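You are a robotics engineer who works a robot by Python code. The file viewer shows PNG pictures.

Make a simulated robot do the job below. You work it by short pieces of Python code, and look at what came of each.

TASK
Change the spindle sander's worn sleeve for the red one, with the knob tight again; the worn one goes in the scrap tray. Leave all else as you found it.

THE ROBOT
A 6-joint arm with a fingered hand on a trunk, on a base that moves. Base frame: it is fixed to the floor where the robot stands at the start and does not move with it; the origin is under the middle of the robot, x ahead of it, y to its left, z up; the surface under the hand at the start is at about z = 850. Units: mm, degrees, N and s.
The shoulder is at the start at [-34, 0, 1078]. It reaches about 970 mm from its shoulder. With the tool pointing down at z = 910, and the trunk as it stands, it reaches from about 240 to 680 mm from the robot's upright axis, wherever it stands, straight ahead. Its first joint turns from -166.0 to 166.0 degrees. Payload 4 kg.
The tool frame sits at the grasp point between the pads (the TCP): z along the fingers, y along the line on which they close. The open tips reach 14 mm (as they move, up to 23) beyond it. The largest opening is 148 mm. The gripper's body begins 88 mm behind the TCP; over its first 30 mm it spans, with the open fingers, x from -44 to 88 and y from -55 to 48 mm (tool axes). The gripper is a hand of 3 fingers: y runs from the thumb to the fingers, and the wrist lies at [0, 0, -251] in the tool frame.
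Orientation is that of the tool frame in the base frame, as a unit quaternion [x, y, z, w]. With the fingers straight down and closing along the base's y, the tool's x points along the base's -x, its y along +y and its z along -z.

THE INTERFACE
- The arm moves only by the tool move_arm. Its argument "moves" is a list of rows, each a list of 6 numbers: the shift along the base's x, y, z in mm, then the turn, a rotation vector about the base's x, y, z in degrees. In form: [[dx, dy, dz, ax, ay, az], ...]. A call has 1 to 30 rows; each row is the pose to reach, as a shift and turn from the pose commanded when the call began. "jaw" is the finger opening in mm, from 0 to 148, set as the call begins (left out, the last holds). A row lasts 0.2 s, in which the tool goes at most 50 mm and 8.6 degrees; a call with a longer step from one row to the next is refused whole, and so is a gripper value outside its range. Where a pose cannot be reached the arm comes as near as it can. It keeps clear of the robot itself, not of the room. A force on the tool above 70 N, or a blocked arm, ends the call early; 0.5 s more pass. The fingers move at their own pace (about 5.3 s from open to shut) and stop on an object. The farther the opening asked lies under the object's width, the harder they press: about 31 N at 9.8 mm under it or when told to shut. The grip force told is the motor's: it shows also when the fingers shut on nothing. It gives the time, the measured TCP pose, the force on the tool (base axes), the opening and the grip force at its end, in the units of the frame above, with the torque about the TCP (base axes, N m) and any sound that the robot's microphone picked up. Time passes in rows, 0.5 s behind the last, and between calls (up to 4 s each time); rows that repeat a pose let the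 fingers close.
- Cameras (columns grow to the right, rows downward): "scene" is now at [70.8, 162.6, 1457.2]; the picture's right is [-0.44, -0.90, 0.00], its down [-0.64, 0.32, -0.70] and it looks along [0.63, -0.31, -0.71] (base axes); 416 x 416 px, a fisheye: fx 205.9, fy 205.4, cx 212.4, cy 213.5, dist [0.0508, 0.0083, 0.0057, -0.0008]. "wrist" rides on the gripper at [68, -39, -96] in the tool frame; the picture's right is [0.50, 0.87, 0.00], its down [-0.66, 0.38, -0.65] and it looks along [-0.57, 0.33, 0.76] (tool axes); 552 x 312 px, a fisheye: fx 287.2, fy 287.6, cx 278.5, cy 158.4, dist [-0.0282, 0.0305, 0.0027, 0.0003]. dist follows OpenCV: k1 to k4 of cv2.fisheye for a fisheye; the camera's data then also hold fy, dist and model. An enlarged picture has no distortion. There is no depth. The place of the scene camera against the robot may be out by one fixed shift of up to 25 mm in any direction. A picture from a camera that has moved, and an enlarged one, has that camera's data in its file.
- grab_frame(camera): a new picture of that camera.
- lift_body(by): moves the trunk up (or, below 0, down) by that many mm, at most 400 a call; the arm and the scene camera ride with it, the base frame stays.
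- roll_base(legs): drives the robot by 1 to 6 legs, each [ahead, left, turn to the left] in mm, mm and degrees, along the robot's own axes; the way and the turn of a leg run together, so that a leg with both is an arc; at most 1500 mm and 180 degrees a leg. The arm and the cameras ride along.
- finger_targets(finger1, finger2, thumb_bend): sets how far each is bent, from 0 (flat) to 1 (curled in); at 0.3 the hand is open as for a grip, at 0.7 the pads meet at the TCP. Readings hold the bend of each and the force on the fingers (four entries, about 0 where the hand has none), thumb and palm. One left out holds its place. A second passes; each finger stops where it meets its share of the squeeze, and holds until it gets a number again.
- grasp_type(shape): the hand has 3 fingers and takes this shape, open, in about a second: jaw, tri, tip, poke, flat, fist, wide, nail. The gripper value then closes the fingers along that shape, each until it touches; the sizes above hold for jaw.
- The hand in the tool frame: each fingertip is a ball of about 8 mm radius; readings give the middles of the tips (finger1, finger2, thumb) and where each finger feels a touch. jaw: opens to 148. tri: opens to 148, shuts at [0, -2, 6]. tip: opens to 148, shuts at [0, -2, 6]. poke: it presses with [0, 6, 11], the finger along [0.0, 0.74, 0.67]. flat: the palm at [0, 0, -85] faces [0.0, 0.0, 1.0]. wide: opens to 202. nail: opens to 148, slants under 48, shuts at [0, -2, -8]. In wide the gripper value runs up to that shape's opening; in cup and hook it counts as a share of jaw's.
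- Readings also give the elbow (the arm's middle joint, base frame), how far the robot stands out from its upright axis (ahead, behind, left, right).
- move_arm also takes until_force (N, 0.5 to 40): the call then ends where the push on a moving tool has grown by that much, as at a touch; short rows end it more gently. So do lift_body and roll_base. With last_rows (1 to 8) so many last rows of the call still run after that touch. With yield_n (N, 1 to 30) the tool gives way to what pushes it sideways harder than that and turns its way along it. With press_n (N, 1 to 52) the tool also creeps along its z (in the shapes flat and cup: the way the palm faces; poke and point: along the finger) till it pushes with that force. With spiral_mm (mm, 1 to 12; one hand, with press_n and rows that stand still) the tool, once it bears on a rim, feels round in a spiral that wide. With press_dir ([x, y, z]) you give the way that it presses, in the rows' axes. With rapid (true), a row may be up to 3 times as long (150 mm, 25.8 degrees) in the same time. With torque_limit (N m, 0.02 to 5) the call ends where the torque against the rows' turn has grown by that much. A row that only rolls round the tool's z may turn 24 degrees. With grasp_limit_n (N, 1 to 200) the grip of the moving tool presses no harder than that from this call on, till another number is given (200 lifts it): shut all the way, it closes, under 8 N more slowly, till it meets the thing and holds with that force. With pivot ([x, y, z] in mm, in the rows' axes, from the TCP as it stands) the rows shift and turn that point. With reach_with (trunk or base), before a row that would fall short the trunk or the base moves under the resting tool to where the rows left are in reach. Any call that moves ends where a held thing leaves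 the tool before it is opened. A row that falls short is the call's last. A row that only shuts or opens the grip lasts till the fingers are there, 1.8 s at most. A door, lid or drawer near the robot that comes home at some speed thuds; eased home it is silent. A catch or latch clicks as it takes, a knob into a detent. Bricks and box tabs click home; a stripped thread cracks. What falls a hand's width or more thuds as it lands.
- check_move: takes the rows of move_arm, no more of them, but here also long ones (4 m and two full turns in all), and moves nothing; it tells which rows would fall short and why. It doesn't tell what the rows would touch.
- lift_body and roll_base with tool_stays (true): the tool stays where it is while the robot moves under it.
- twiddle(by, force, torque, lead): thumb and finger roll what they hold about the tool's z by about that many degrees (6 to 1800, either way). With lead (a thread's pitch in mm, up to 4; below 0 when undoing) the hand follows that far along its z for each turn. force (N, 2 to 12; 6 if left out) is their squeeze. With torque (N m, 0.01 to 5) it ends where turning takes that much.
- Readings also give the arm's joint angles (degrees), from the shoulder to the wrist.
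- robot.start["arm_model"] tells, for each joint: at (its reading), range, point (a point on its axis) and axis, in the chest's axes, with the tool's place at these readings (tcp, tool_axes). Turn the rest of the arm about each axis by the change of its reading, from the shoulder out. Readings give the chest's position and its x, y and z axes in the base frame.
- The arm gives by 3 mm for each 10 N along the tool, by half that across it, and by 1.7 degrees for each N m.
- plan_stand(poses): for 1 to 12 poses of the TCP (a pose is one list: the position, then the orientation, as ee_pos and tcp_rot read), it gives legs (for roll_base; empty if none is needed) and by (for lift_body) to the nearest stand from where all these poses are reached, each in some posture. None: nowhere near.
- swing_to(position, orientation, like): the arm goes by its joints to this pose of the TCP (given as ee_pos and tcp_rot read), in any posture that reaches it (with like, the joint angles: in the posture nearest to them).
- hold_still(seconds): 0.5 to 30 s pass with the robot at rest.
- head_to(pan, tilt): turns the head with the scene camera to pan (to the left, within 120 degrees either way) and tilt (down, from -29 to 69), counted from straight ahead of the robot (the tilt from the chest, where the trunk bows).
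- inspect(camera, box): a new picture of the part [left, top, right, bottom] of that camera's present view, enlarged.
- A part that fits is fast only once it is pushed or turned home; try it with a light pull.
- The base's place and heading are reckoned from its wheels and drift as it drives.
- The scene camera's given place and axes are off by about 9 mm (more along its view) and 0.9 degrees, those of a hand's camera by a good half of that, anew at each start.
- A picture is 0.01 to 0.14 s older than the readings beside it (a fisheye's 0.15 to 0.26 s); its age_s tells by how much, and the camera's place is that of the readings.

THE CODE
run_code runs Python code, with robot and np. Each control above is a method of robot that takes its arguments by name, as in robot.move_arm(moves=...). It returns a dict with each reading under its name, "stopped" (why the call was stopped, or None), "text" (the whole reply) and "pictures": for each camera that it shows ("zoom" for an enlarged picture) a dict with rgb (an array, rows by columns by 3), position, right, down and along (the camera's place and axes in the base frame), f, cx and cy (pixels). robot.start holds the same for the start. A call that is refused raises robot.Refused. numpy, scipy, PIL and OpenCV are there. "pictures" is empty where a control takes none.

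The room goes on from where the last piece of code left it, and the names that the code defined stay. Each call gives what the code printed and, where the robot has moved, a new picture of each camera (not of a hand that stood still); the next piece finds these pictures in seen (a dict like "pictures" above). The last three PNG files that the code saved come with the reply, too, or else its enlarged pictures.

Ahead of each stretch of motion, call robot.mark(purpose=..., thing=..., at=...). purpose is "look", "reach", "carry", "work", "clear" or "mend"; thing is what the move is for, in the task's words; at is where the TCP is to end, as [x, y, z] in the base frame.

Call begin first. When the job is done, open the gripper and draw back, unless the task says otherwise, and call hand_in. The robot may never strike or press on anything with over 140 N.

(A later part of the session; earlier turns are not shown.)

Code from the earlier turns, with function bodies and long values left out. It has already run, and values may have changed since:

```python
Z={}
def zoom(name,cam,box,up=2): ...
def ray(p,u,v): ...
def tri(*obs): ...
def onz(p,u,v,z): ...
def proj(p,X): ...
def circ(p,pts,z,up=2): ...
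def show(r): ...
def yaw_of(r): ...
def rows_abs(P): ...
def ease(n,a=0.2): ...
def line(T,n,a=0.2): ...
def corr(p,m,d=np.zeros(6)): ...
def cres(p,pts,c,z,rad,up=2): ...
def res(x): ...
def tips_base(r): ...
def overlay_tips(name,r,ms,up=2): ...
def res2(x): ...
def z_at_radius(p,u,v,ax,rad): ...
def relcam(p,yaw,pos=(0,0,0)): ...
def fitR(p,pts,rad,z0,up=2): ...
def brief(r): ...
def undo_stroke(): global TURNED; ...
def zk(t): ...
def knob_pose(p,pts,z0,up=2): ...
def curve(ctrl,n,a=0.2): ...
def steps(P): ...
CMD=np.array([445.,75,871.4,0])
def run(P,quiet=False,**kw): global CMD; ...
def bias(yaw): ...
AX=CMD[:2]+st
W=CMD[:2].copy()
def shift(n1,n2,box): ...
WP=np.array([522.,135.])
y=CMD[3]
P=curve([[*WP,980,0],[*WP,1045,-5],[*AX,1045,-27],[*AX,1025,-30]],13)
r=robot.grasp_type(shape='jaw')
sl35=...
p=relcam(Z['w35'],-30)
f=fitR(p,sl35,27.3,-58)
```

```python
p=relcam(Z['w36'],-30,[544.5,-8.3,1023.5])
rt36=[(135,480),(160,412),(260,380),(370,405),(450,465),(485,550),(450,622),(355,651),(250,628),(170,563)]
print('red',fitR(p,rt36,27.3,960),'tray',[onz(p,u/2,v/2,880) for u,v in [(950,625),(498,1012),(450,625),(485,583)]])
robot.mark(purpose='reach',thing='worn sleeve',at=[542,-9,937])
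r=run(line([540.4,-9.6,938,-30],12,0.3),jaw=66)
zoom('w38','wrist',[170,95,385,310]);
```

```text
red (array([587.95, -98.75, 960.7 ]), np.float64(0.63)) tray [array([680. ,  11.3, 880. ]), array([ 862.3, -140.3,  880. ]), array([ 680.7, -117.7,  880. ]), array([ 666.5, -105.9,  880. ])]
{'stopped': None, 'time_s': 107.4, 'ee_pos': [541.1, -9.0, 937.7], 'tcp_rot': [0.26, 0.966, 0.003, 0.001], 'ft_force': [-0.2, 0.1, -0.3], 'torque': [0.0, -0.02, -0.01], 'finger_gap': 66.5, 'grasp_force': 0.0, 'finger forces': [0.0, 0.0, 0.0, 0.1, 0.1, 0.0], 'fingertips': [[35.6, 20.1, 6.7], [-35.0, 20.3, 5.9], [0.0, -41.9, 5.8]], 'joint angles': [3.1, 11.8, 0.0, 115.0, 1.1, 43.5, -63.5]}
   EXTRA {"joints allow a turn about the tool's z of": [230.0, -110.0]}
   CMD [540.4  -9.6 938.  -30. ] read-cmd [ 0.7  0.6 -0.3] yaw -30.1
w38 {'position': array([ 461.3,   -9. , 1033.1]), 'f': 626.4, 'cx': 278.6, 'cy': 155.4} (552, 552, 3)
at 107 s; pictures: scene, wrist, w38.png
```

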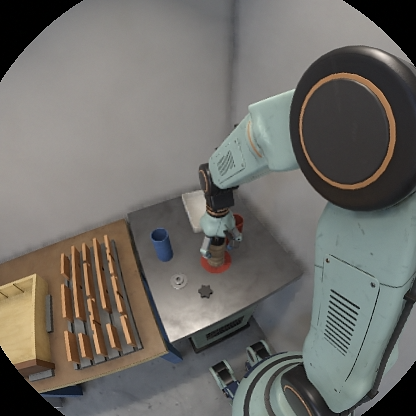

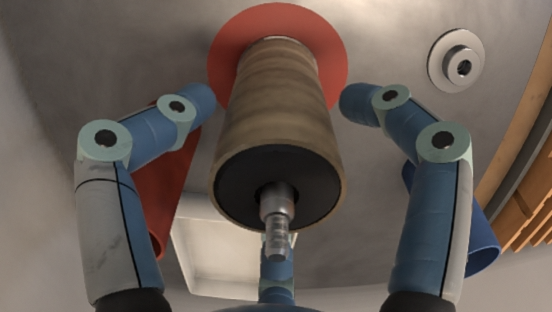

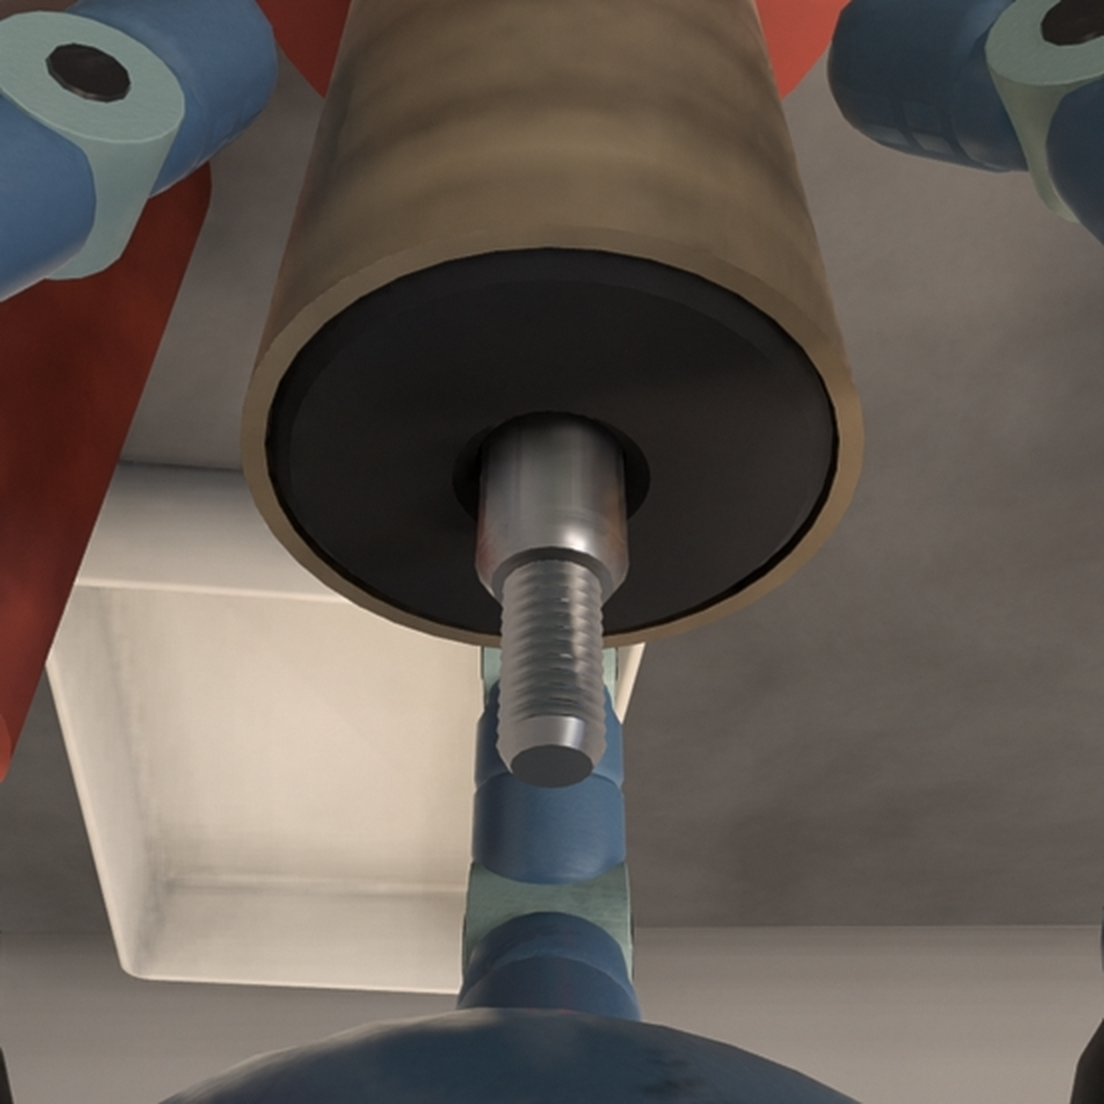

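```python
sl38=[(242,445),(265,355),(340,282),(440,240),(552,226),(670,242),(770,290),(840,360),(863,440),(835,530),(760,598),(650,638),(440,635),(340,592),(268,525)]
f=fitR(relcam(Z['w38'],-30),sl38,27.3,28);d=f[0][:2]-bias(-30);print(f,d)
assert np.linalg.norm(d)<2.5
S=CMD[:2]+d
robot.mark(purpose='reach',thing='worn sleeve',at=[542,-9,938])
r=run([[*S,938,-30]]*4,jaw=0,grasp_limit_n=12)
robot.mark(purpose='work',thing='worn sleeve',at=[542,-9,968])
r=run(line([*S,968,-30],7,0.2),until_force=15)
zoom('w39','wrist',[170,0,385,250]);zoom('s28','scene',[185,215,250,280]);
```

```text
(array([ 3.65,  0.29, 24.11]), np.float64(0.38)) [ 2.75 -0.31]
Traceback (most recent call last):
  File "code46", line 4, in <module>
    assert np.linalg.norm(d)<2.5
           ^^^^^^^^^^^^^^^^^^^^^
AssertionError
at 107 s; pictures: none, as the robot has not moved
```

```python
print(circ(relcam(Z['w38'],-30),sl38,26))
S=CMD[:2]+[1.2,-0.2]
robot.mark(purpose='reach',thing='worn sleeve',at=[542,-9,938])
r=run([[*S,938,-30]]*4,jaw=0,grasp_limit_n=12)
robot.mark(purpose='work',thing='worn sleeve',at=[542,-9,968])
r=run(line([*S,968,-30],7,0.2),until_force=15)
zoom('w39','wrist',[170,0,385,250]);zoom('s28','scene',[185,215,250,280]);
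```

```text
(array([ 1.6,  0.3, 26.6]), 0.37)
{'stopped': None, 'time_s': 108.7, 'ee_pos': [542.3, -10.4, 938.1], 'tcp_rot': [0.26, 0.966, 0.003, 0.001], 'ft_force': [0.1, 0.8, -0.6], 'torque': [-0.02, -0.01, 0.0], 'finger_gap': 50.2, 'grasp_force': 11.9, 'finger forces': [10.0, 8.8, 0.1, 0.1, 9.7, 0.1], 'fingertips': [[28.8, 16.4, 4.9], [-28.4, 16.3, 6.2], [0.3, -30.9, 5.9]], 'joint angles': [3.2, 11.9, 0.0, 114.8, 1.1, 43.6, -63.6]}
   EXTRA {'mean force': [-0.41, -0.12, 0.17], 'touch': [[23.6, 14.6, 5.1], [-23.4, 14.2, 5.7], [-0.5, -26.9, 6.7]], "joints allow a turn about the tool's z of": [230.0, -110.0]}
   CMD [541.6  -9.8 938.  -30. ] read-cmd [ 0.7 -0.6  0.1] yaw -30.1
{'stopped': None, 'time_s': 110.6, 'ee_pos': [541.6, -11.0, 966.3], 'tcp_rot': [0.26, 0.966, 0.003, 0.001], 'ft_force': [-0.1, 0.1, -0.1], 'torque': [-0.03, -0.03, 0.0], 'finger_gap': 50.3, 'grasp_force': 11.7, 'finger forces': [10.6, 9.8, 0.0, 0.0, 10.0, 0.1], 'fingertips': [[28.8, 16.4, 4.9], [-28.4, 16.3, 6.2], [-0.9, -30.7, 4.6]], 'joint angles': [3.3, 9.1, 0.0, 113.3, 1.1, 47.9, -63.7]}
   EXTRA {'touch': [[23.1, 15.1, 5.7], [-22.7, 14.7, 5.7], [-0.2, -25.2, 5.3]], "joints allow a turn about the tool's z of": [230.0, -110.0]}
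   CMD [541.6  -9.8 968.  -30. ] read-cmd [ 0.  -1.2 -1.7] yaw -30.1
w39 {'position': array([ 464. ,  -11. , 1061.8]), 'f': 548.9, 'cx': 278.3, 'cy': 360.1} (552, 552, 3)
s28 {'position': array([ 207.6,  173.6, 1457.2]), 'f': 1260.5, 'cx': 174.7, 'cy': -9.2} (416, 416, 3)
at 111 s; pictures: scene, wrist, w39.png, s28.png
```

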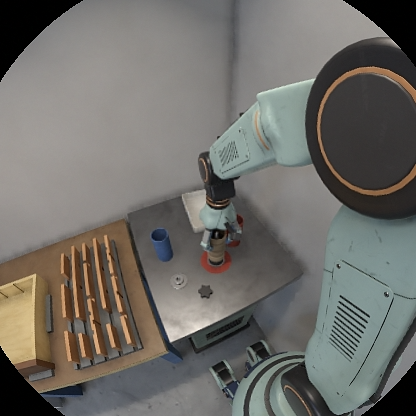

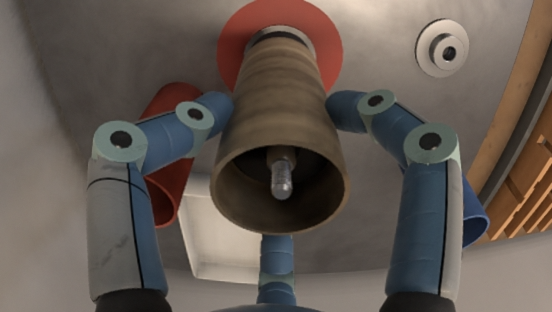

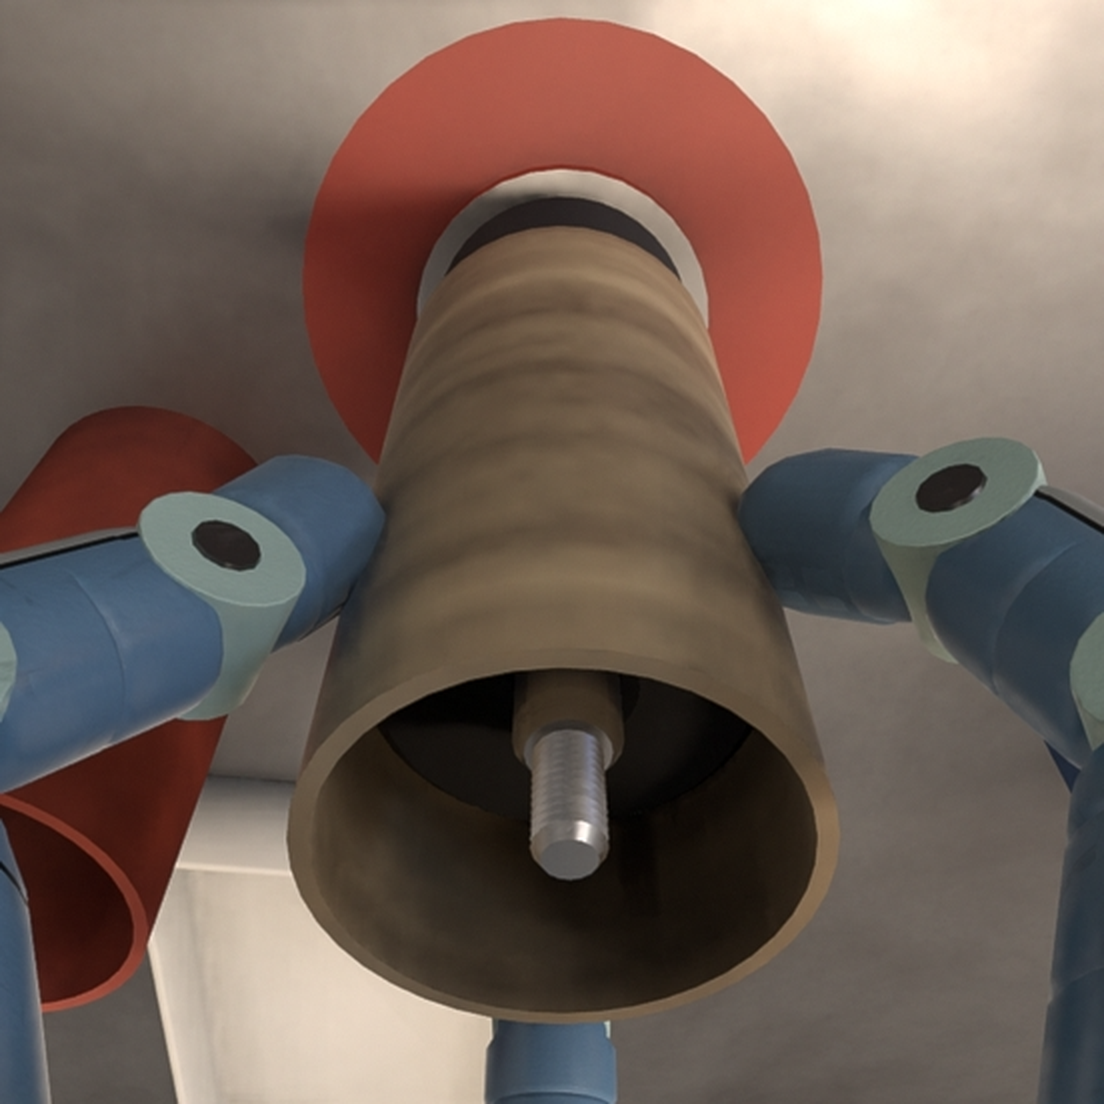

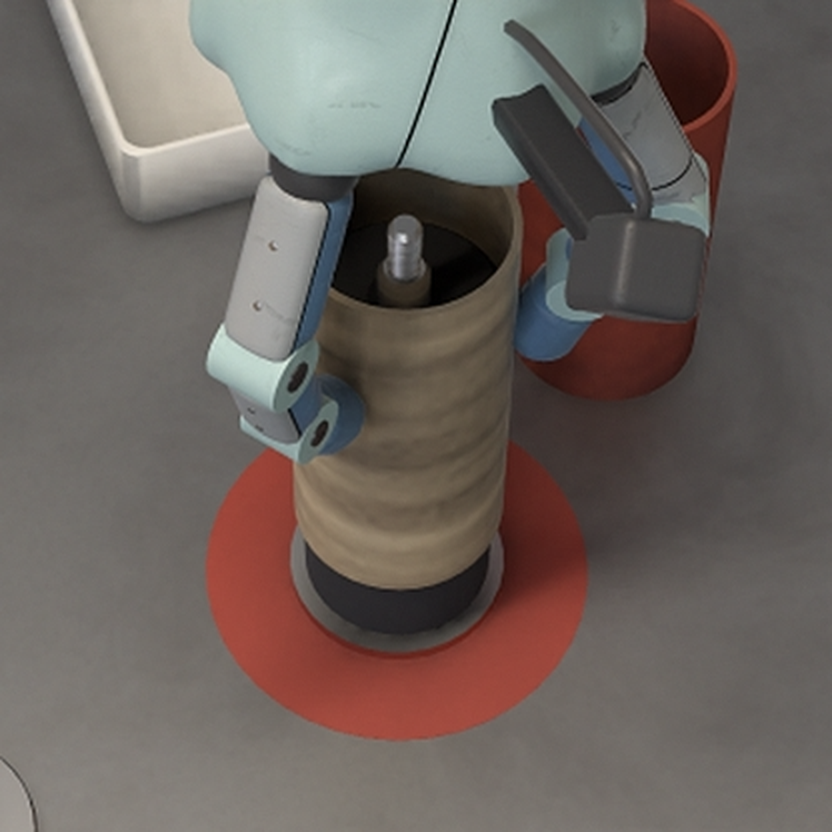

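```python
robot.mark(purpose='carry',thing='worn sleeve',at=[542,-9,1100])
S=S+[0,0.4]
r=run(line([*S,1100,-30],11,0.2))
zoom('w40','wrist',[170,0,385,250]);zoom('s29','scene',[180,185,260,275]);
```

```text
{'stopped': None, 'time_s': 113.3, 'ee_pos': [542.7, -9.4, 1101.1], 'tcp_rot': [0.26, 0.966, 0.003, 0.001], 'ft_force': [-0.1, -0.4, -0.5], 'torque': [0.01, -0.01, 0.01], 'finger_gap': 50.3, 'grasp_force': 12.0, 'finger forces': [10.7, 9.8, 0.1, 0.1, 10.1, 0.0], 'fingertips': [[28.8, 16.4, 4.9], [-28.4, 16.3, 6.2], [-0.9, -30.7, 4.6]], 'joint angles': [3.2, 0.5, 0.0, 101.0, 0.8, 68.8, -63.2]}
   EXTRA {'touch': [[24.3, 15.6, 5.4], [-23.1, 15.3, 6.2], [-0.1, -25.9, 5.7]], "joints allow a turn about the tool's z of": [230.0, -110.0]}
   CMD [ 541.6   -9.4 1100.   -30. ] read-cmd [ 1.1 -0.   1.1] yaw -30.1
w40 {'position': array([ 463.4,   -9.7, 1196.6]), 'f': 548.9, 'cx': 278.3, 'cy': 360.1} (552, 552, 3)
s29 {'position': array([ 207.7,  173.6, 1457.2]), 'f': 916.5, 'cx': 171.7, 'cy': 129.7} (416, 416, 3)
at 113 s; pictures: scene, wrist, w40.png, s29.png
```

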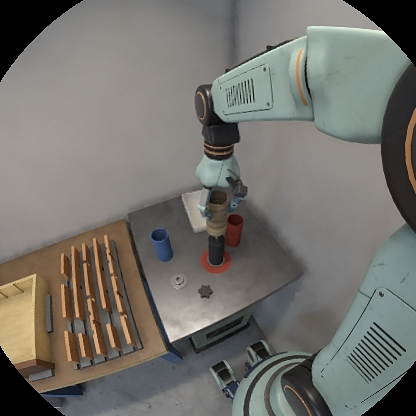

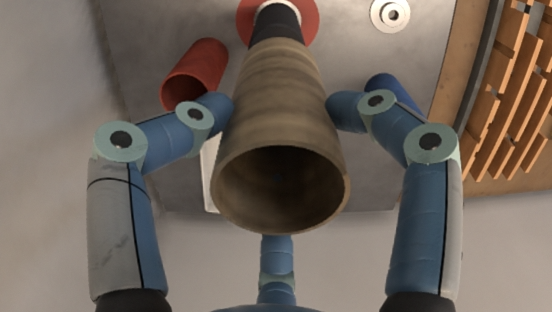

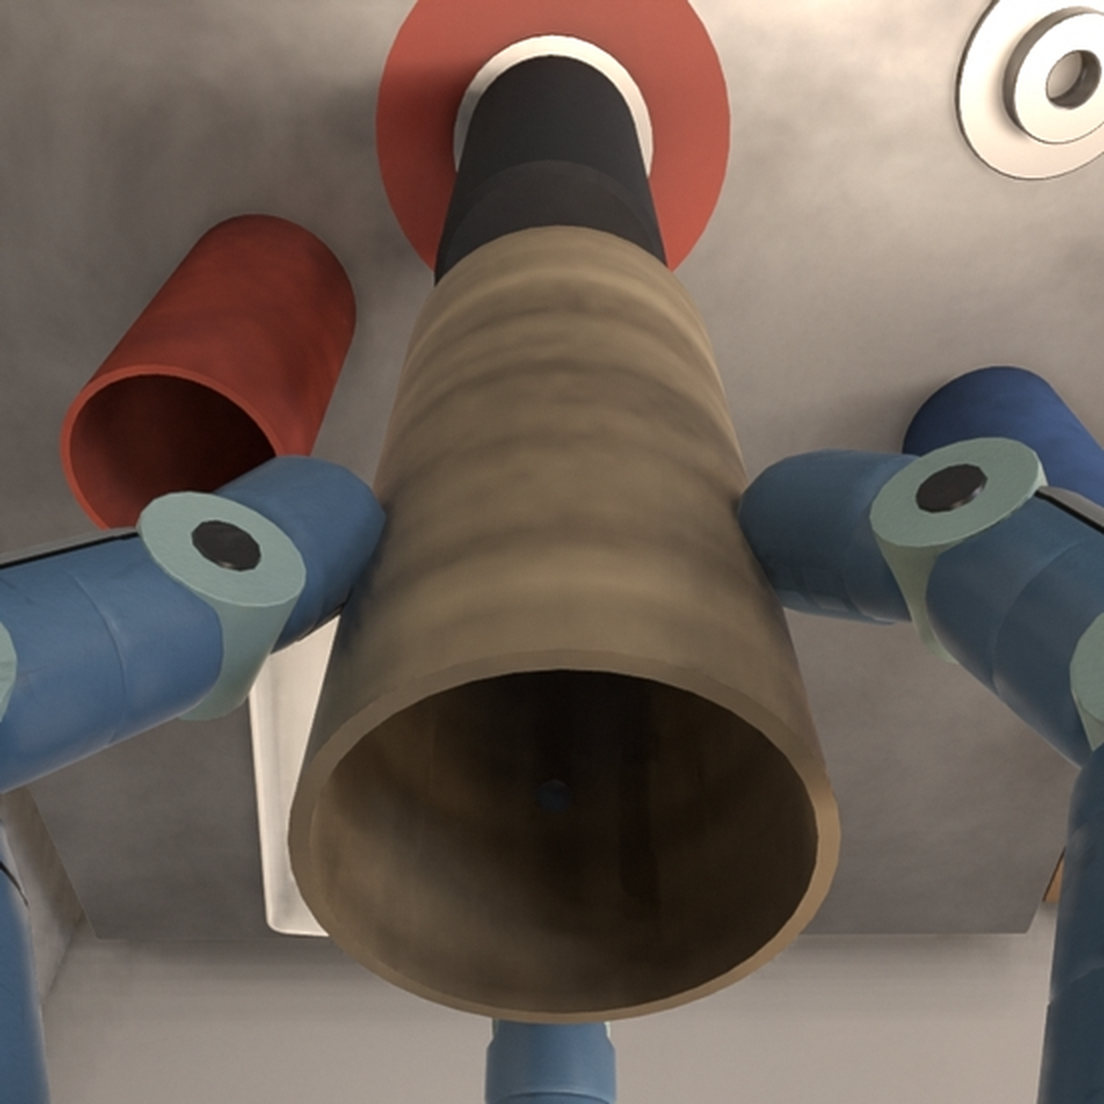

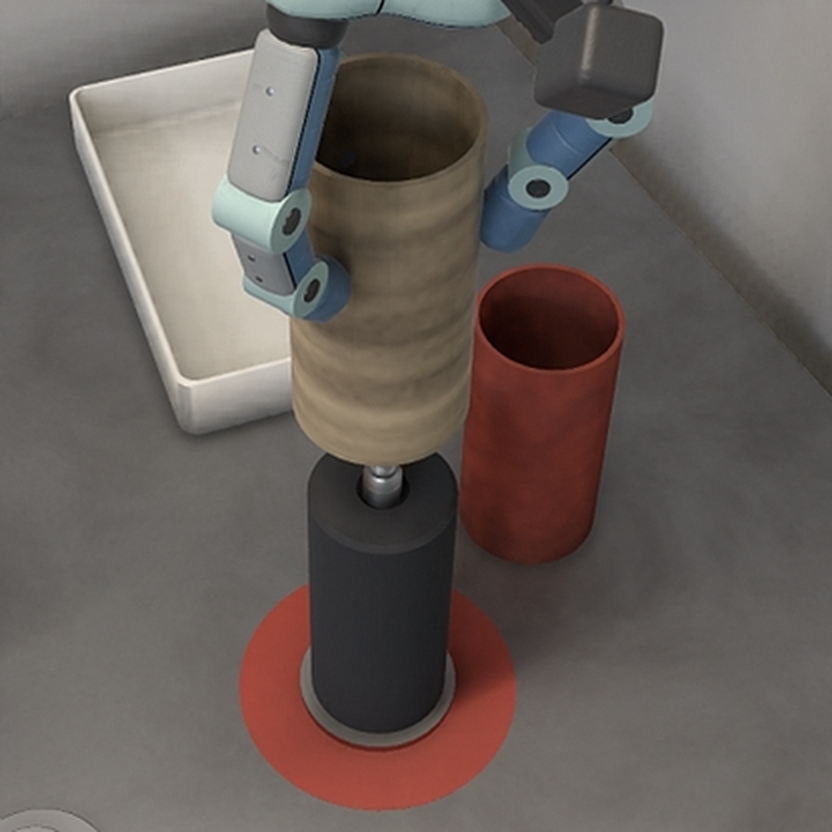

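```python
TP=np.array([755.,-62.])
P=curve([[640,-22,1102,-30],[*TP,1050,-30],[*TP,945,-30]],13);print(steps(P),np.array(P).round(0)[:,:3].tolist())
t=robot.check_move(moves=rows_abs(P))['text'];print(t);assert t.startswith('every')
robot.mark(purpose='carry',thing='worn sleeve',at=[755,-62,937])
r=run(P,quiet=True);brief(r)
if not r['stopped']:
    r=run([[*TP,945-1.2*i,-30] for i in range(1,15)],until_force=2.5)
zoom('w41','wrist',[120,0,435,280]);zoom('s30','scene',[170,170,245,245]);
```

```text
(np.float64(30.4), np.float64(0.0)) [[547.0, -10.0, 1100.0], [565.0, -13.0, 1100.0], [593.0, -17.0, 1099.0], [622.0, -22.0, 1096.0], [652.0, -29.0, 1091.0], [680.0, -36.0, 1083.0], [706.0, -45.0, 1071.0], [728.0, -53.0, 1052.0], [743.0, -58.0, 1025.0], [751.0, -61.0, 996.0], [754.0, -62.0, 968.0], [755.0, -62.0, 951.0], [755.0, -62.0, 945.0]]
every row is in reach
fingertips at the last pose, as now bent (base frame): [[740.0, -32.0, 940.0], [789.0, -62.0, 939.0], [741.0, -89.0, 939.0]]
None 116.3 pos [755.1, -61.5, 943.8] F [-0.1, 0.2, -0.7] T [0.02, 0.0, -0.01] gap 50.6 [11.2, 10.8, 0.0, 0.0, 10.7, 0.1] CMD [755. -62. 945. -30.] {}
{'stopped': "stopped in row 9: the force on the tool changed by as much as was asked; the commanded pose now lies on the row's line, as far along as the tool got", 'time_s': 118.5, 'ee_pos': [755.1, -61.6, 936.6], 'tcp_rot': [0.261, 0.965, 0.001, 0.003], 'ft_force': [-0.1, 0.8, 0.4], 'torque': [-0.01, 0.0, 0.01], 'finger_gap': 50.6, 'grasp_force': 11.8, 'finger forces': [11.2, 10.8, 0.0, 0.0, 10.5, 0.0], 'fingertips': [[28.8, 16.4, 4.9], [-27.4, 15.9, 4.9], [-0.9, -30.7, 4.6]], 'joint angles': [6.8, 42.9, 0.0, 58.6, 1.3, 68.8, -66.9]}
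   EXTRA {'touch': [[24.0, 13.3, 5.7], [-23.1, 14.4, 4.8], [0.3, -26.3, 5.2]], "joints allow a turn about the tool's z of": [240.0, -100.0], 'stopped in row 9': "the force on the tool changed by as much as was asked; the commanded pose now lies on the row's line, as far along as the tool got"}
   CMD [755.  -62.  936.6 -30. ] read-cmd [ 0.1  0.4 -0. ] yaw -30.3
w41 {'position': array([ 676.1,  -63. , 1033.3]), 'f': 394.3, 'cx': 278.0, 'cy': 313.7} (552, 552, 3)
s30 {'position': array([ 207.5,  173.6, 1457.2]), 'f': 1113.8, 'cx': 235.3, 'cy': 241.9} (416, 416, 3)
at 118 s; pictures: scene, wrist, w41.png, s30.png
```

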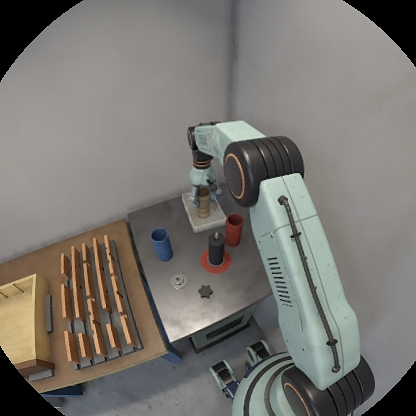

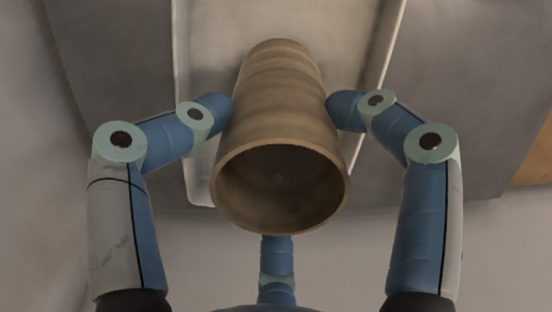

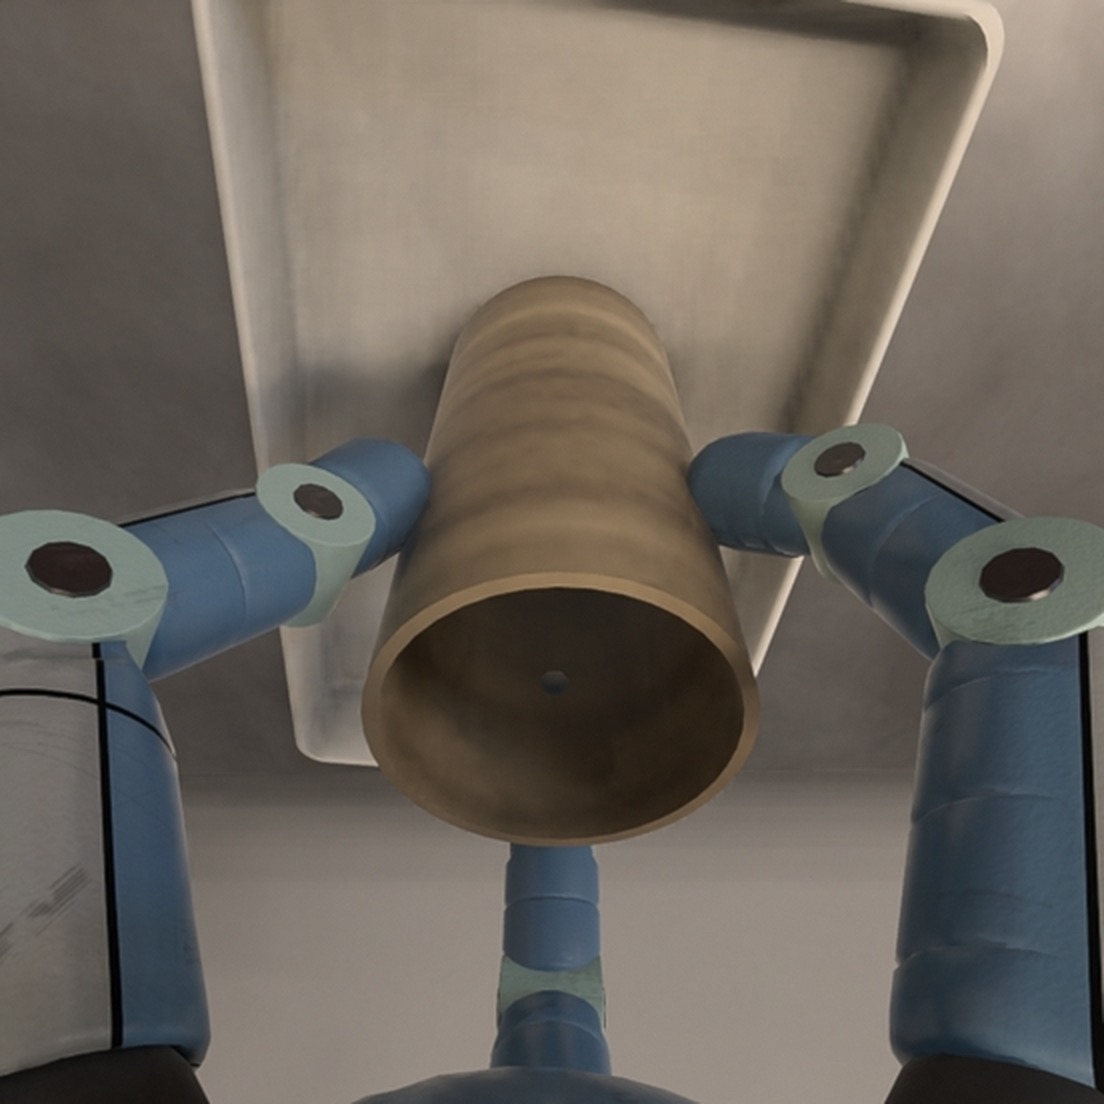

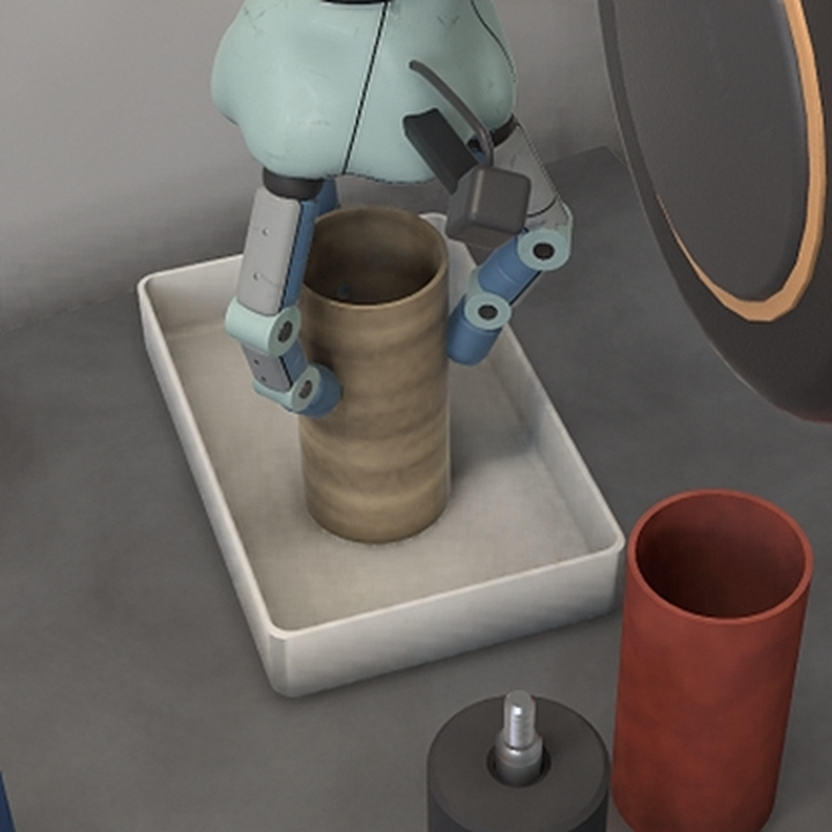

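```python
robot.mark(purpose='clear',thing='worn sleeve',at=[755,-62,937])
r=run([CMD.copy()],jaw=72,quiet=True);brief(r);assert r['finger_gap']>66
RP=np.array([587.5,-100.])
P=curve([[*TP,970,-30],[*TP,1022,-30],[*RP,1030,22],[*RP,995,27]],13);print(steps(P),np.array(P).round(0).tolist())
t=robot.check_move(moves=rows_abs(P))['text'];print(t);assert t.startswith('every')
robot.mark(purpose='reach',thing='red sleeve',at=[587.5,-100,995])
r=run(P)
zoom('w42','wrist',[200,20,355,175]);zoom('s31','scene',[175,180,265,270]);
```

```text
None 119.5 pos [754.4, -62.0, 937.3] F [-0.02, 0.25, 0.53] T [-0.01, 0.01, 0.03] gap 71.9 [0.1, 0.1, 0.1, 0.0, 0.0, 0.0] CMD [755.  -62.  936.6 -30. ] {}
(np.float64(30.6), np.float64(7.1)) [[755.0, -62.0, 943.0, -30.0], [755.0, -62.0, 962.0, -30.0], [755.0, -62.0, 993.0, -30.0], [741.0, -65.0, 1014.0, -26.0], [719.0, -70.0, 1021.0, -19.0], [697.0, -75.0, 1024.0, -12.0], [675.0, -80.0, 1026.0, -5.0], [654.0, -85.0, 1026.0, 2.0], [632.0, -90.0, 1025.0, 9.0], [611.0, -95.0, 1021.0, 16.0], [595.0, -98.0, 1012.0, 22.0], [588.0, -100.0, 1000.0, 26.0], [588.0, -100.0, 995.0, 27.0]]
every row is in reach
fingertips at the last pose, as now bent (base frame): [[545.0, -97.0, 989.0], [613.0, -63.0, 991.0], [609.0, -139.0, 989.0]]
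{'stopped': None, 'time_s': 122.6, 'ee_pos': [586.7, -98.5, 996.4], 'tcp_rot': [-0.234, 0.972, 0.002, 0.002], 'ft_force': [-1.1, 0.4, 0.5], 'torque': [0.02, -0.02, 0.0], 'finger_gap': 72.3, 'grasp_force': 0.0, 'finger forces': [0.1, 0.0, 0.0, 0.0, 0.0, 0.1], 'fingertips': [[37.9, 22.3, 5.7], [-37.8, 22.0, 5.5], [0.2, -44.0, 5.6]], 'joint angles': [14.0, 14.5, 0.0, 99.6, 3.0, 56.4, -132.3]}
   EXTRA {"joints allow a turn about the tool's z of": [300.0, -40.0]}
   CMD [ 587.5 -100.   995.    27. ] read-cmd [-0.8  1.5  1.4] yaw 27.1
w42 {'position': array([ 543.9, -165.5, 1089.8]), 'f': 910.3, 'cx': 279.5, 'cy': 495.0} (552, 552, 3)
s31 {'position': array([ 207.6,  173.6, 1457.2]), 'f': 916.5, 'cx': 171.7, 'cy': 153.2} (416, 416, 3)
at 123 s; pictures: scene, wrist, w42.png, s31.png
```

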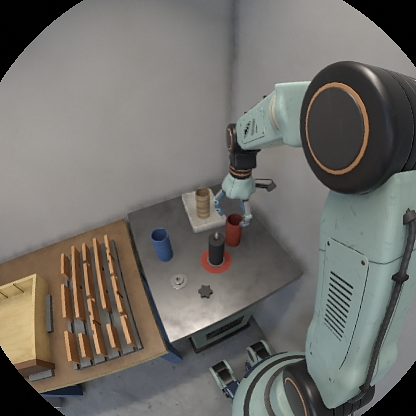

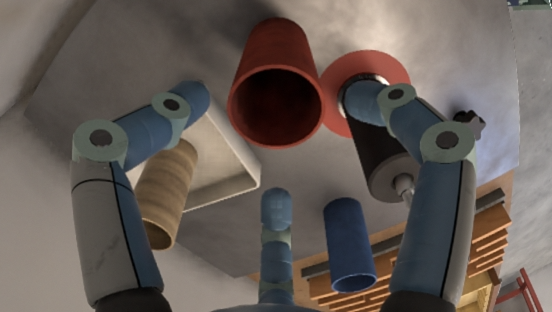

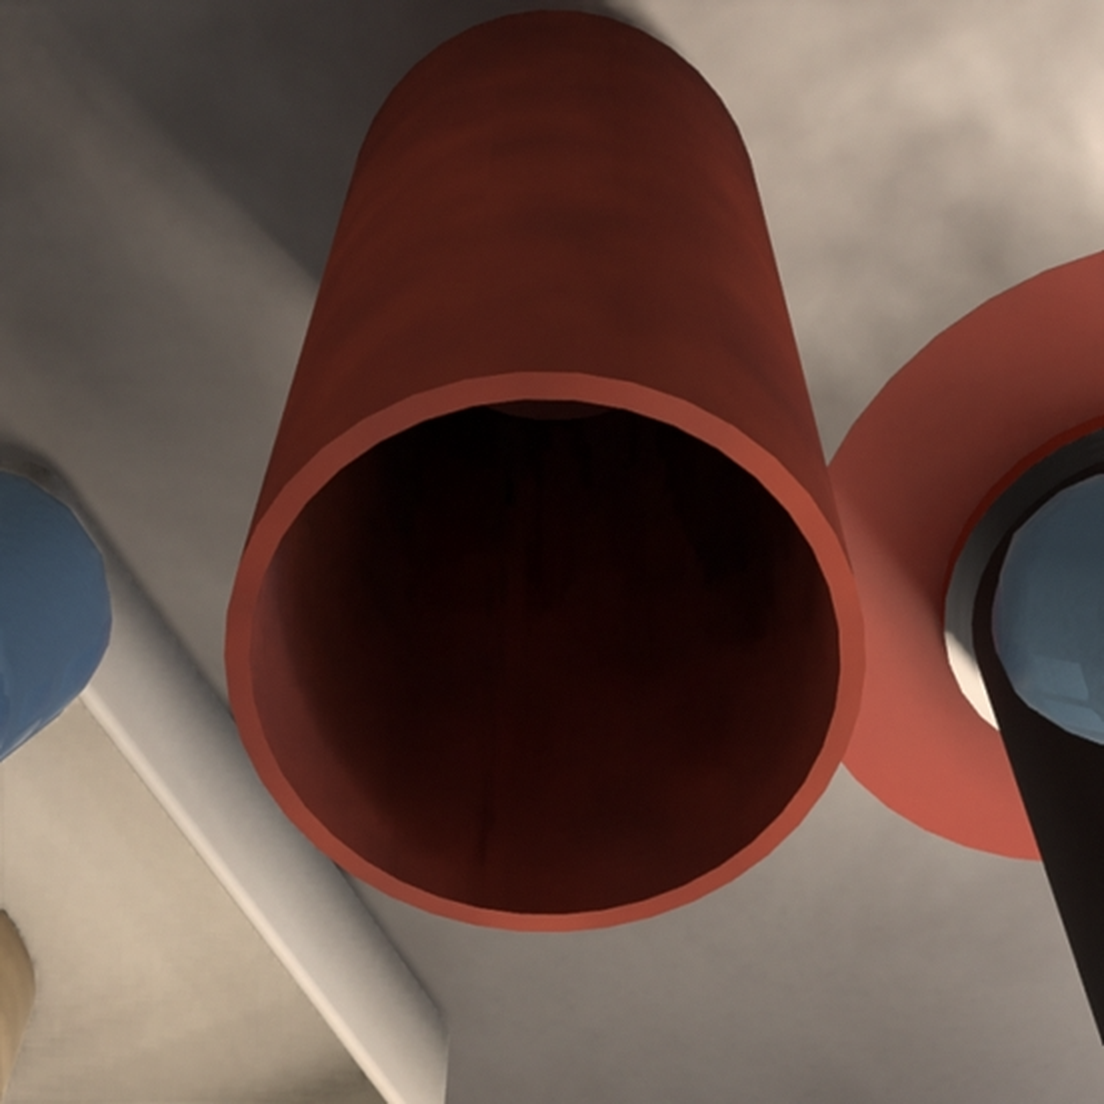

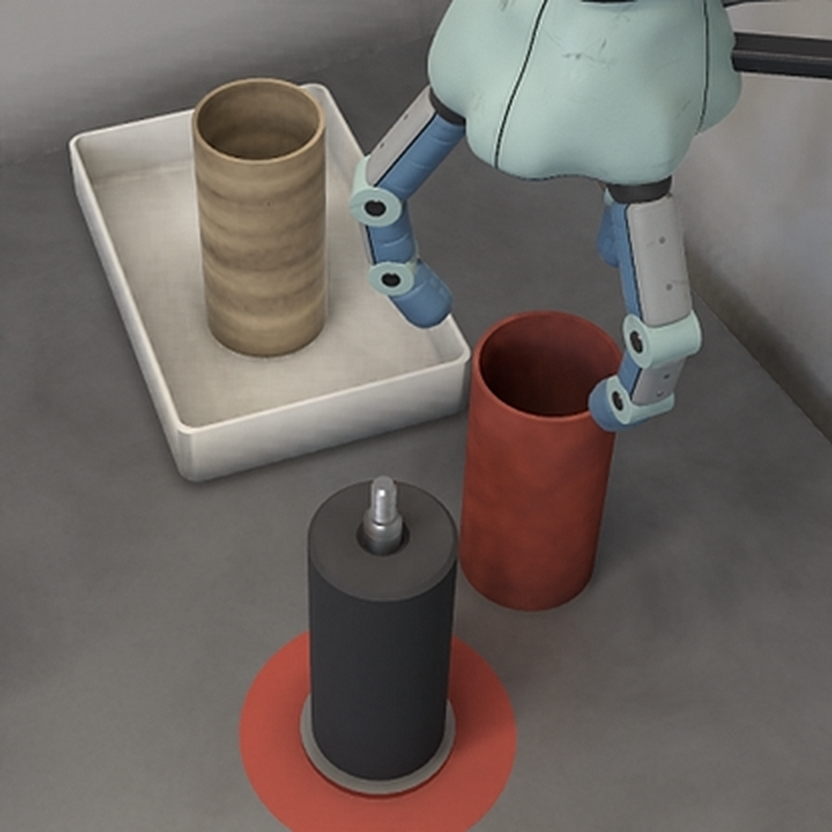

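```python
rt42=[(225,645),(250,545),(320,452),(430,388),(548,372),(670,393),(775,458),(843,555),(865,655),(838,770),(760,865),(660,916),(545,932),(430,913),(330,858),(250,755)]
p=relcam(Z['w42'],27);f=fitR(p,rt42,27.3,-35);g=fitR(p,[(360,155),(400,82),(470,28),(555,9),(640,28),(710,85),(748,155)],27.3,-150);print(f,g)
d=(f[0][:2]+g[0][:2])/2-bias(27);print(d);assert np.linalg.norm(d)<4
RP=CMD[:2]+d
robot.mark(purpose='reach',thing='red sleeve',at=[*map(float,RP),934.5])
r=run(line([*RP,934.5,27],6,0.3),jaw=64,quiet=True);brief(r)
zoom('w43','wrist',[170,0,385,250]);
```

```text
(array([  1.27,   0.92, -35.98]), np.float64(0.23)) (array([   1.21,    0.94, -152.18]), np.float64(0.08))
[ 1.25302721 -0.15158693]
None 124.1 pos [590.5, -99.2, 935.3] F [1.0, 0.6, 0.4] T [0.01, 0.0, 0.02] gap 63.2 [0.1, 0.0, 0.0, 0.0, 0.0, 0.0] CMD [ 588.8 -100.2  934.5   27. ] {}
w43 {'position': array([ 546.8, -164.9, 1030.2]), 'f': 548.9, 'cx': 278.3, 'cy': 360.1} (552, 552, 3)
at 124 s; pictures: scene, wrist, w43.png
```

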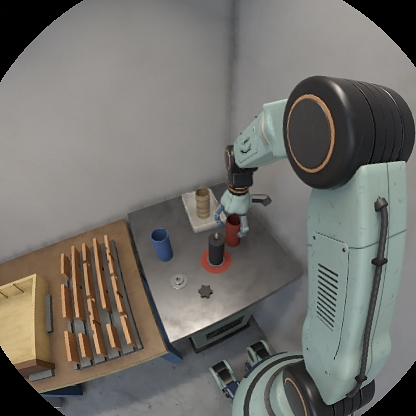

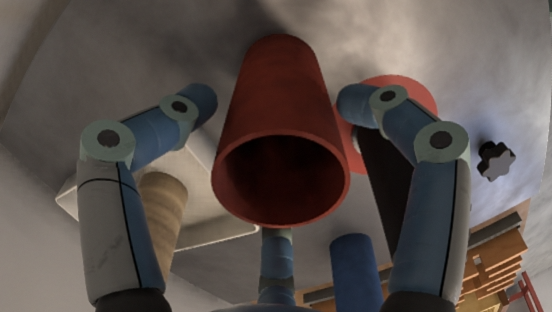

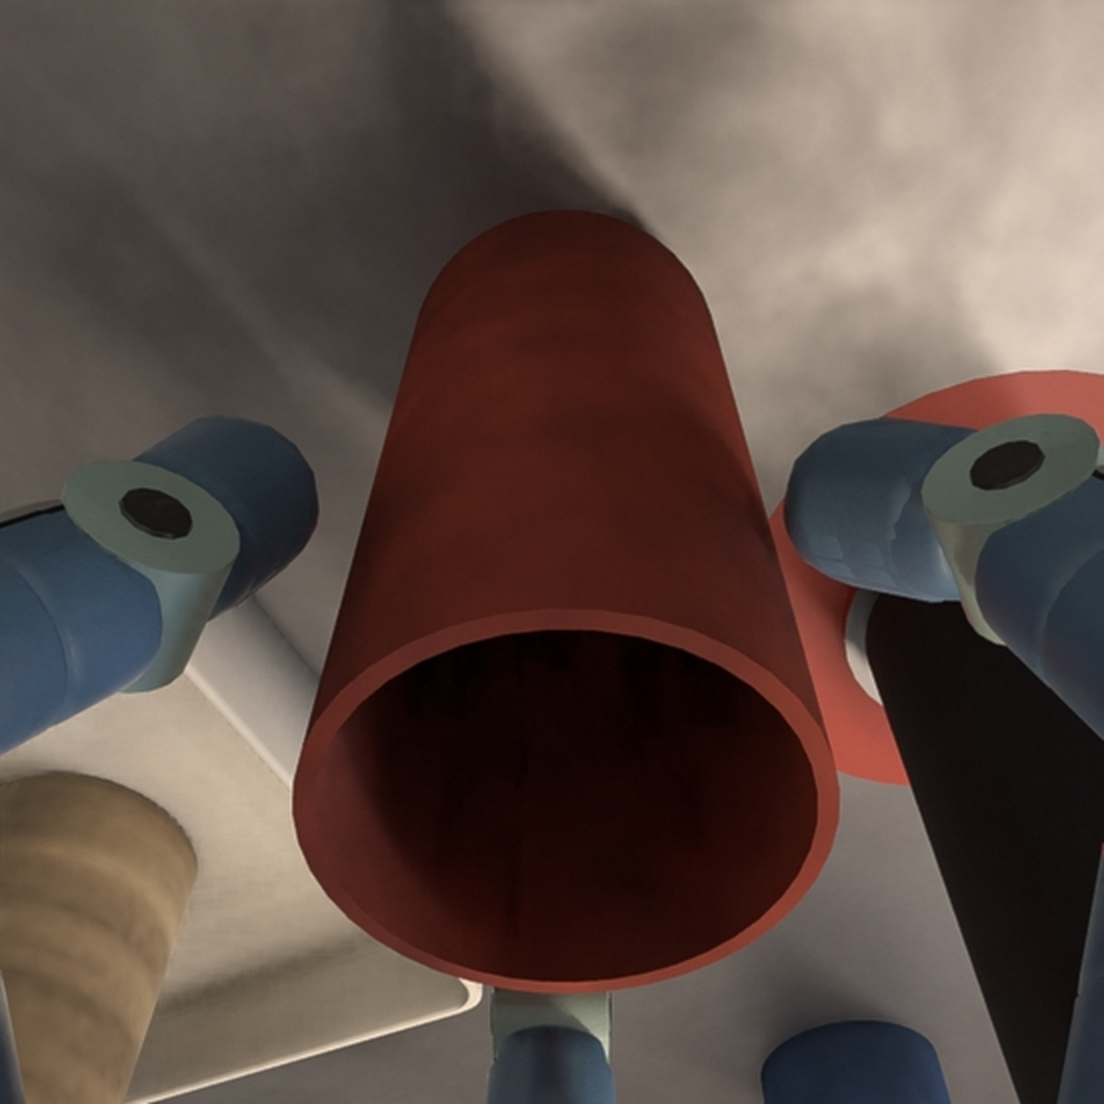

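```python
t43=[(292,805),(312,725),(380,657),(470,618),(565,608),(665,622),(755,665),(818,735),(839,810),(815,880),(750,942),(660,981),(560,991),(460,978),(375,937),(315,875)]
t40=[(288,845),(308,765),(375,698),(465,659),(565,648),(665,661),(755,703),(818,770),(840,845),(815,918),(750,978),(660,1013),(560,1023),(460,1011),(372,972),(312,915)]
b43=[(425,298),(455,255),(505,220),(565,209),(625,220),(678,258),(705,300)]
b40=[(418,315),(450,272),(500,238),(560,226),(622,238),(675,275),(703,320)]
A=fitR(relcam(Z['w43'],27),t43,27.0,26);B=fitR(relcam(Z['w40'],27),t40,27.0,26);print(A,B)
a2=circ(relcam(Z['w43'],27),b43,A[0][2]-114);b2=circ(relcam(Z['w40'],27),b40,B[0][2]-114);print(a2,b2)
d=A[0][:2]-B[0][:2];print(d);assert np.linalg.norm(d)<4
RP=CMD[:2]+d
r=run([[*RP,934,27]]*5,jaw=0,grasp_limit_n=12)
zoom('w44','wrist',[170,0,385,250]);
```

```text
(array([-1.27,  0.85, 23.29]), np.float64(0.3)) (array([-0.16,  2.34, 26.45]), np.float64(0.41))
(array([-1.5,  0.8, 27.1]), 0.08) (array([ 0.3,  2.1, 27.4]), 0.16)
[-1.11 -1.49]
{'stopped': None, 'time_s': 125.2, 'ee_pos': [588.3, -101.4, 935.0], 'tcp_rot': [-0.232, 0.973, 0.001, 0.002], 'ft_force': [-0.7, 0.6, -1.2], 'torque': [0.01, 0.01, -0.02], 'finger_gap': 49.6, 'grasp_force': 11.8, 'finger forces': [9.4, 9.2, 0.0, 0.0, 9.1, 0.0], 'fingertips': [[29.9, 16.0, 4.7], [-28.1, 15.9, 5.2], [0.5, -31.0, 5.9]], 'joint angles': [14.0, 19.6, 0.0, 102.8, 3.4, 48.2, -132.9]}
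   EXTRA {'mean force': [-0.12, -0.13, -0.06], 'touch': [[25.3, 13.9, 5.0], [-22.2, 11.8, 6.5], [1.1, -26.2, 5.9]], "joints allow a turn about the tool's z of": [300.0, -40.0]}
   CMD [ 587.6 -101.6  934.    27. ] read-cmd [0.7 0.2 1. ] yaw 26.8
w44 {'position': array([ 545.4, -167. , 1032.1]), 'f': 548.9, 'cx': 278.3, 'cy': 360.1} (552, 552, 3)
at 125 s; pictures: scene, wrist, w44.png
```

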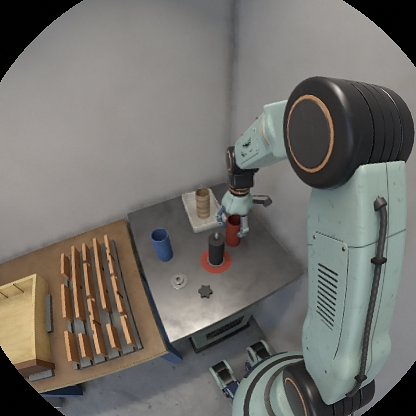

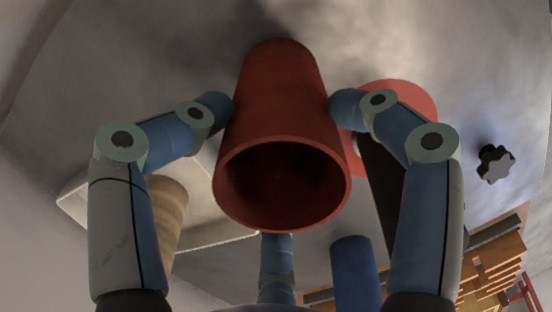

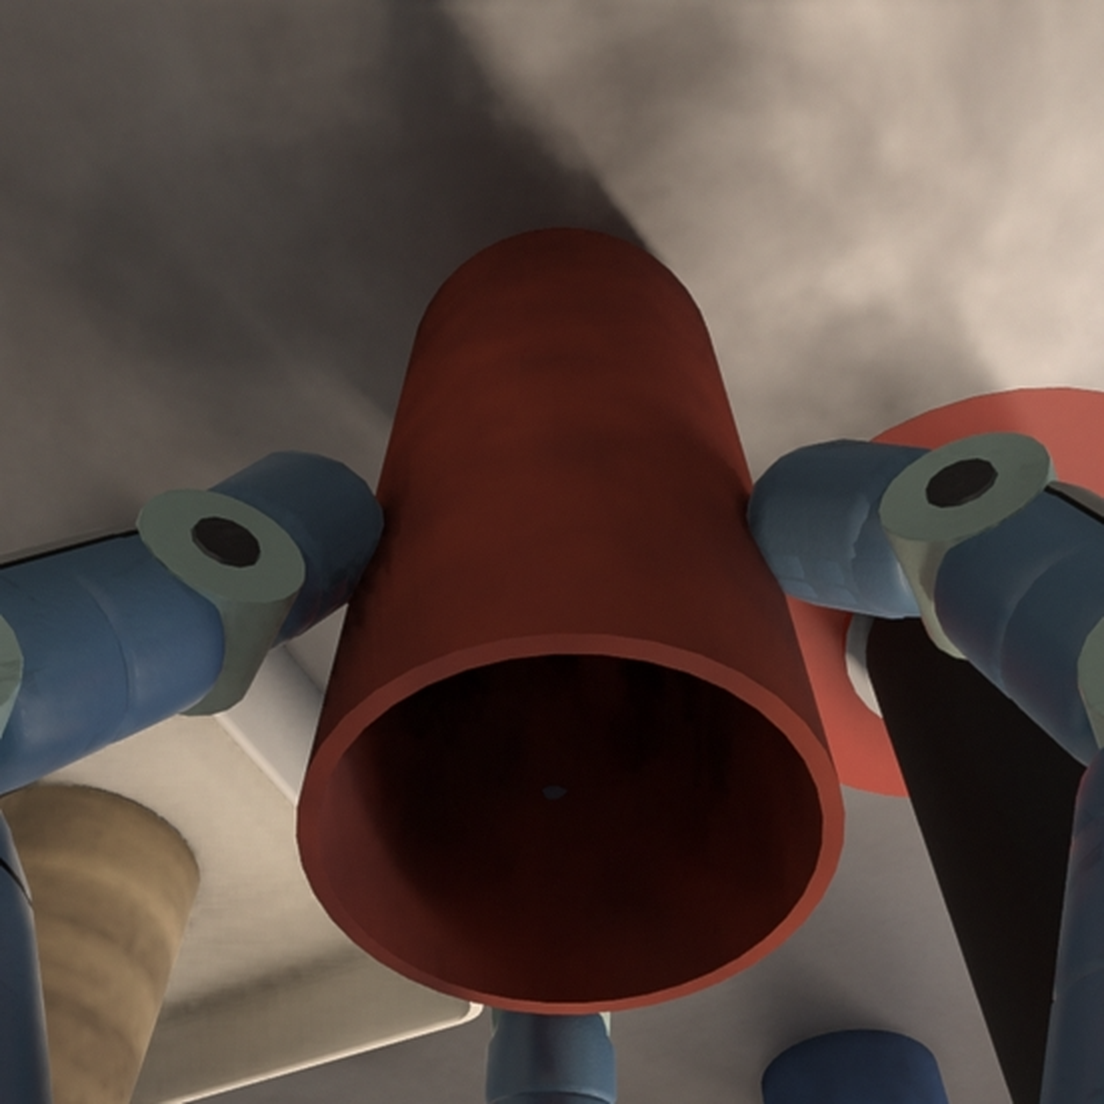

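```python
S=np.array([541.6,-9.6])
P=curve([[*RP,1060,22],[*RP,1112,10],[*S,1112,-20],[*S,1085,-30],[*S,1062,-30]],16);print(steps(P),np.array(P).round(0).tolist())
t=robot.check_move(moves=rows_abs(P))['text'];assert t.startswith('every')
robot.mark(purpose='carry',thing='red sleeve',at=[541.6,-9.6,1062])
r=run(P)
zoom('w45','wrist',[228,0,328,100]);zoom('s32','scene',[195,215,240,260]);
```

```text
(np.float64(29.6), np.float64(7.2)) [[588.0, -102.0, 939.0, 27.0], [588.0, -102.0, 953.0, 26.0], [588.0, -102.0, 976.0, 25.0], [588.0, -102.0, 1006.0, 24.0], [588.0, -102.0, 1035.0, 22.0], [588.0, -102.0, 1064.0, 19.0], [587.0, -101.0, 1090.0, 15.0], [582.0, -91.0, 1105.0, 8.0], [574.0, -75.0, 1111.0, 2.0], [565.0, -56.0, 1112.0, -5.0], [556.0, -38.0, 1111.0, -11.0], [547.0, -21.0, 1108.0, -18.0], [542.0, -10.0, 1099.0, -25.0], [542.0, -10.0, 1080.0, -29.0], [542.0, -10.0, 1067.0, -30.0], [542.0, -10.0, 1062.0, -30.0]]
{'stopped': None, 'time_s': 128.7, 'ee_pos': [542.2, -8.4, 1061.6], 'tcp_rot': [0.259, 0.966, 0.001, 0.001], 'ft_force': [0.2, -0.5, -0.5], 'torque': [0.03, 0.01, 0.02], 'finger_gap': 49.9, 'grasp_force': 12.4, 'finger forces': [10.9, 10.5, 0.1, 0.0, 10.7, 0.1], 'fingertips': [[29.9, 16.0, 4.7], [-28.1, 15.9, 5.2], [0.5, -31.0, 5.9]], 'joint angles': [2.9, 2.4, 0.0, 105.1, 0.5, 62.8, -63.0]}
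   EXTRA {'touch': [[24.1, 13.4, 5.0], [-23.6, 12.8, 4.3], [1.0, -25.6, 6.1]], "joints allow a turn about the tool's z of": [230.0, -110.0]}
   CMD [ 541.6   -9.6 1062.   -30. ] read-cmd [ 0.6  1.2 -0.4] yaw -30.0
w45 {'position': array([ 464.1,   -7.7, 1158.9]), 'f': 1314.7, 'cx': 278.5, 'cy': 823.0} (552, 552, 3)
s32 {'position': array([ 207.7,  173.5, 1457.2]), 'f': 1551.9, 'cx': 168.0, 'cy': 22.9} (416, 416, 3)
at 129 s; pictures: scene, wrist, w45.png, s32.png
```

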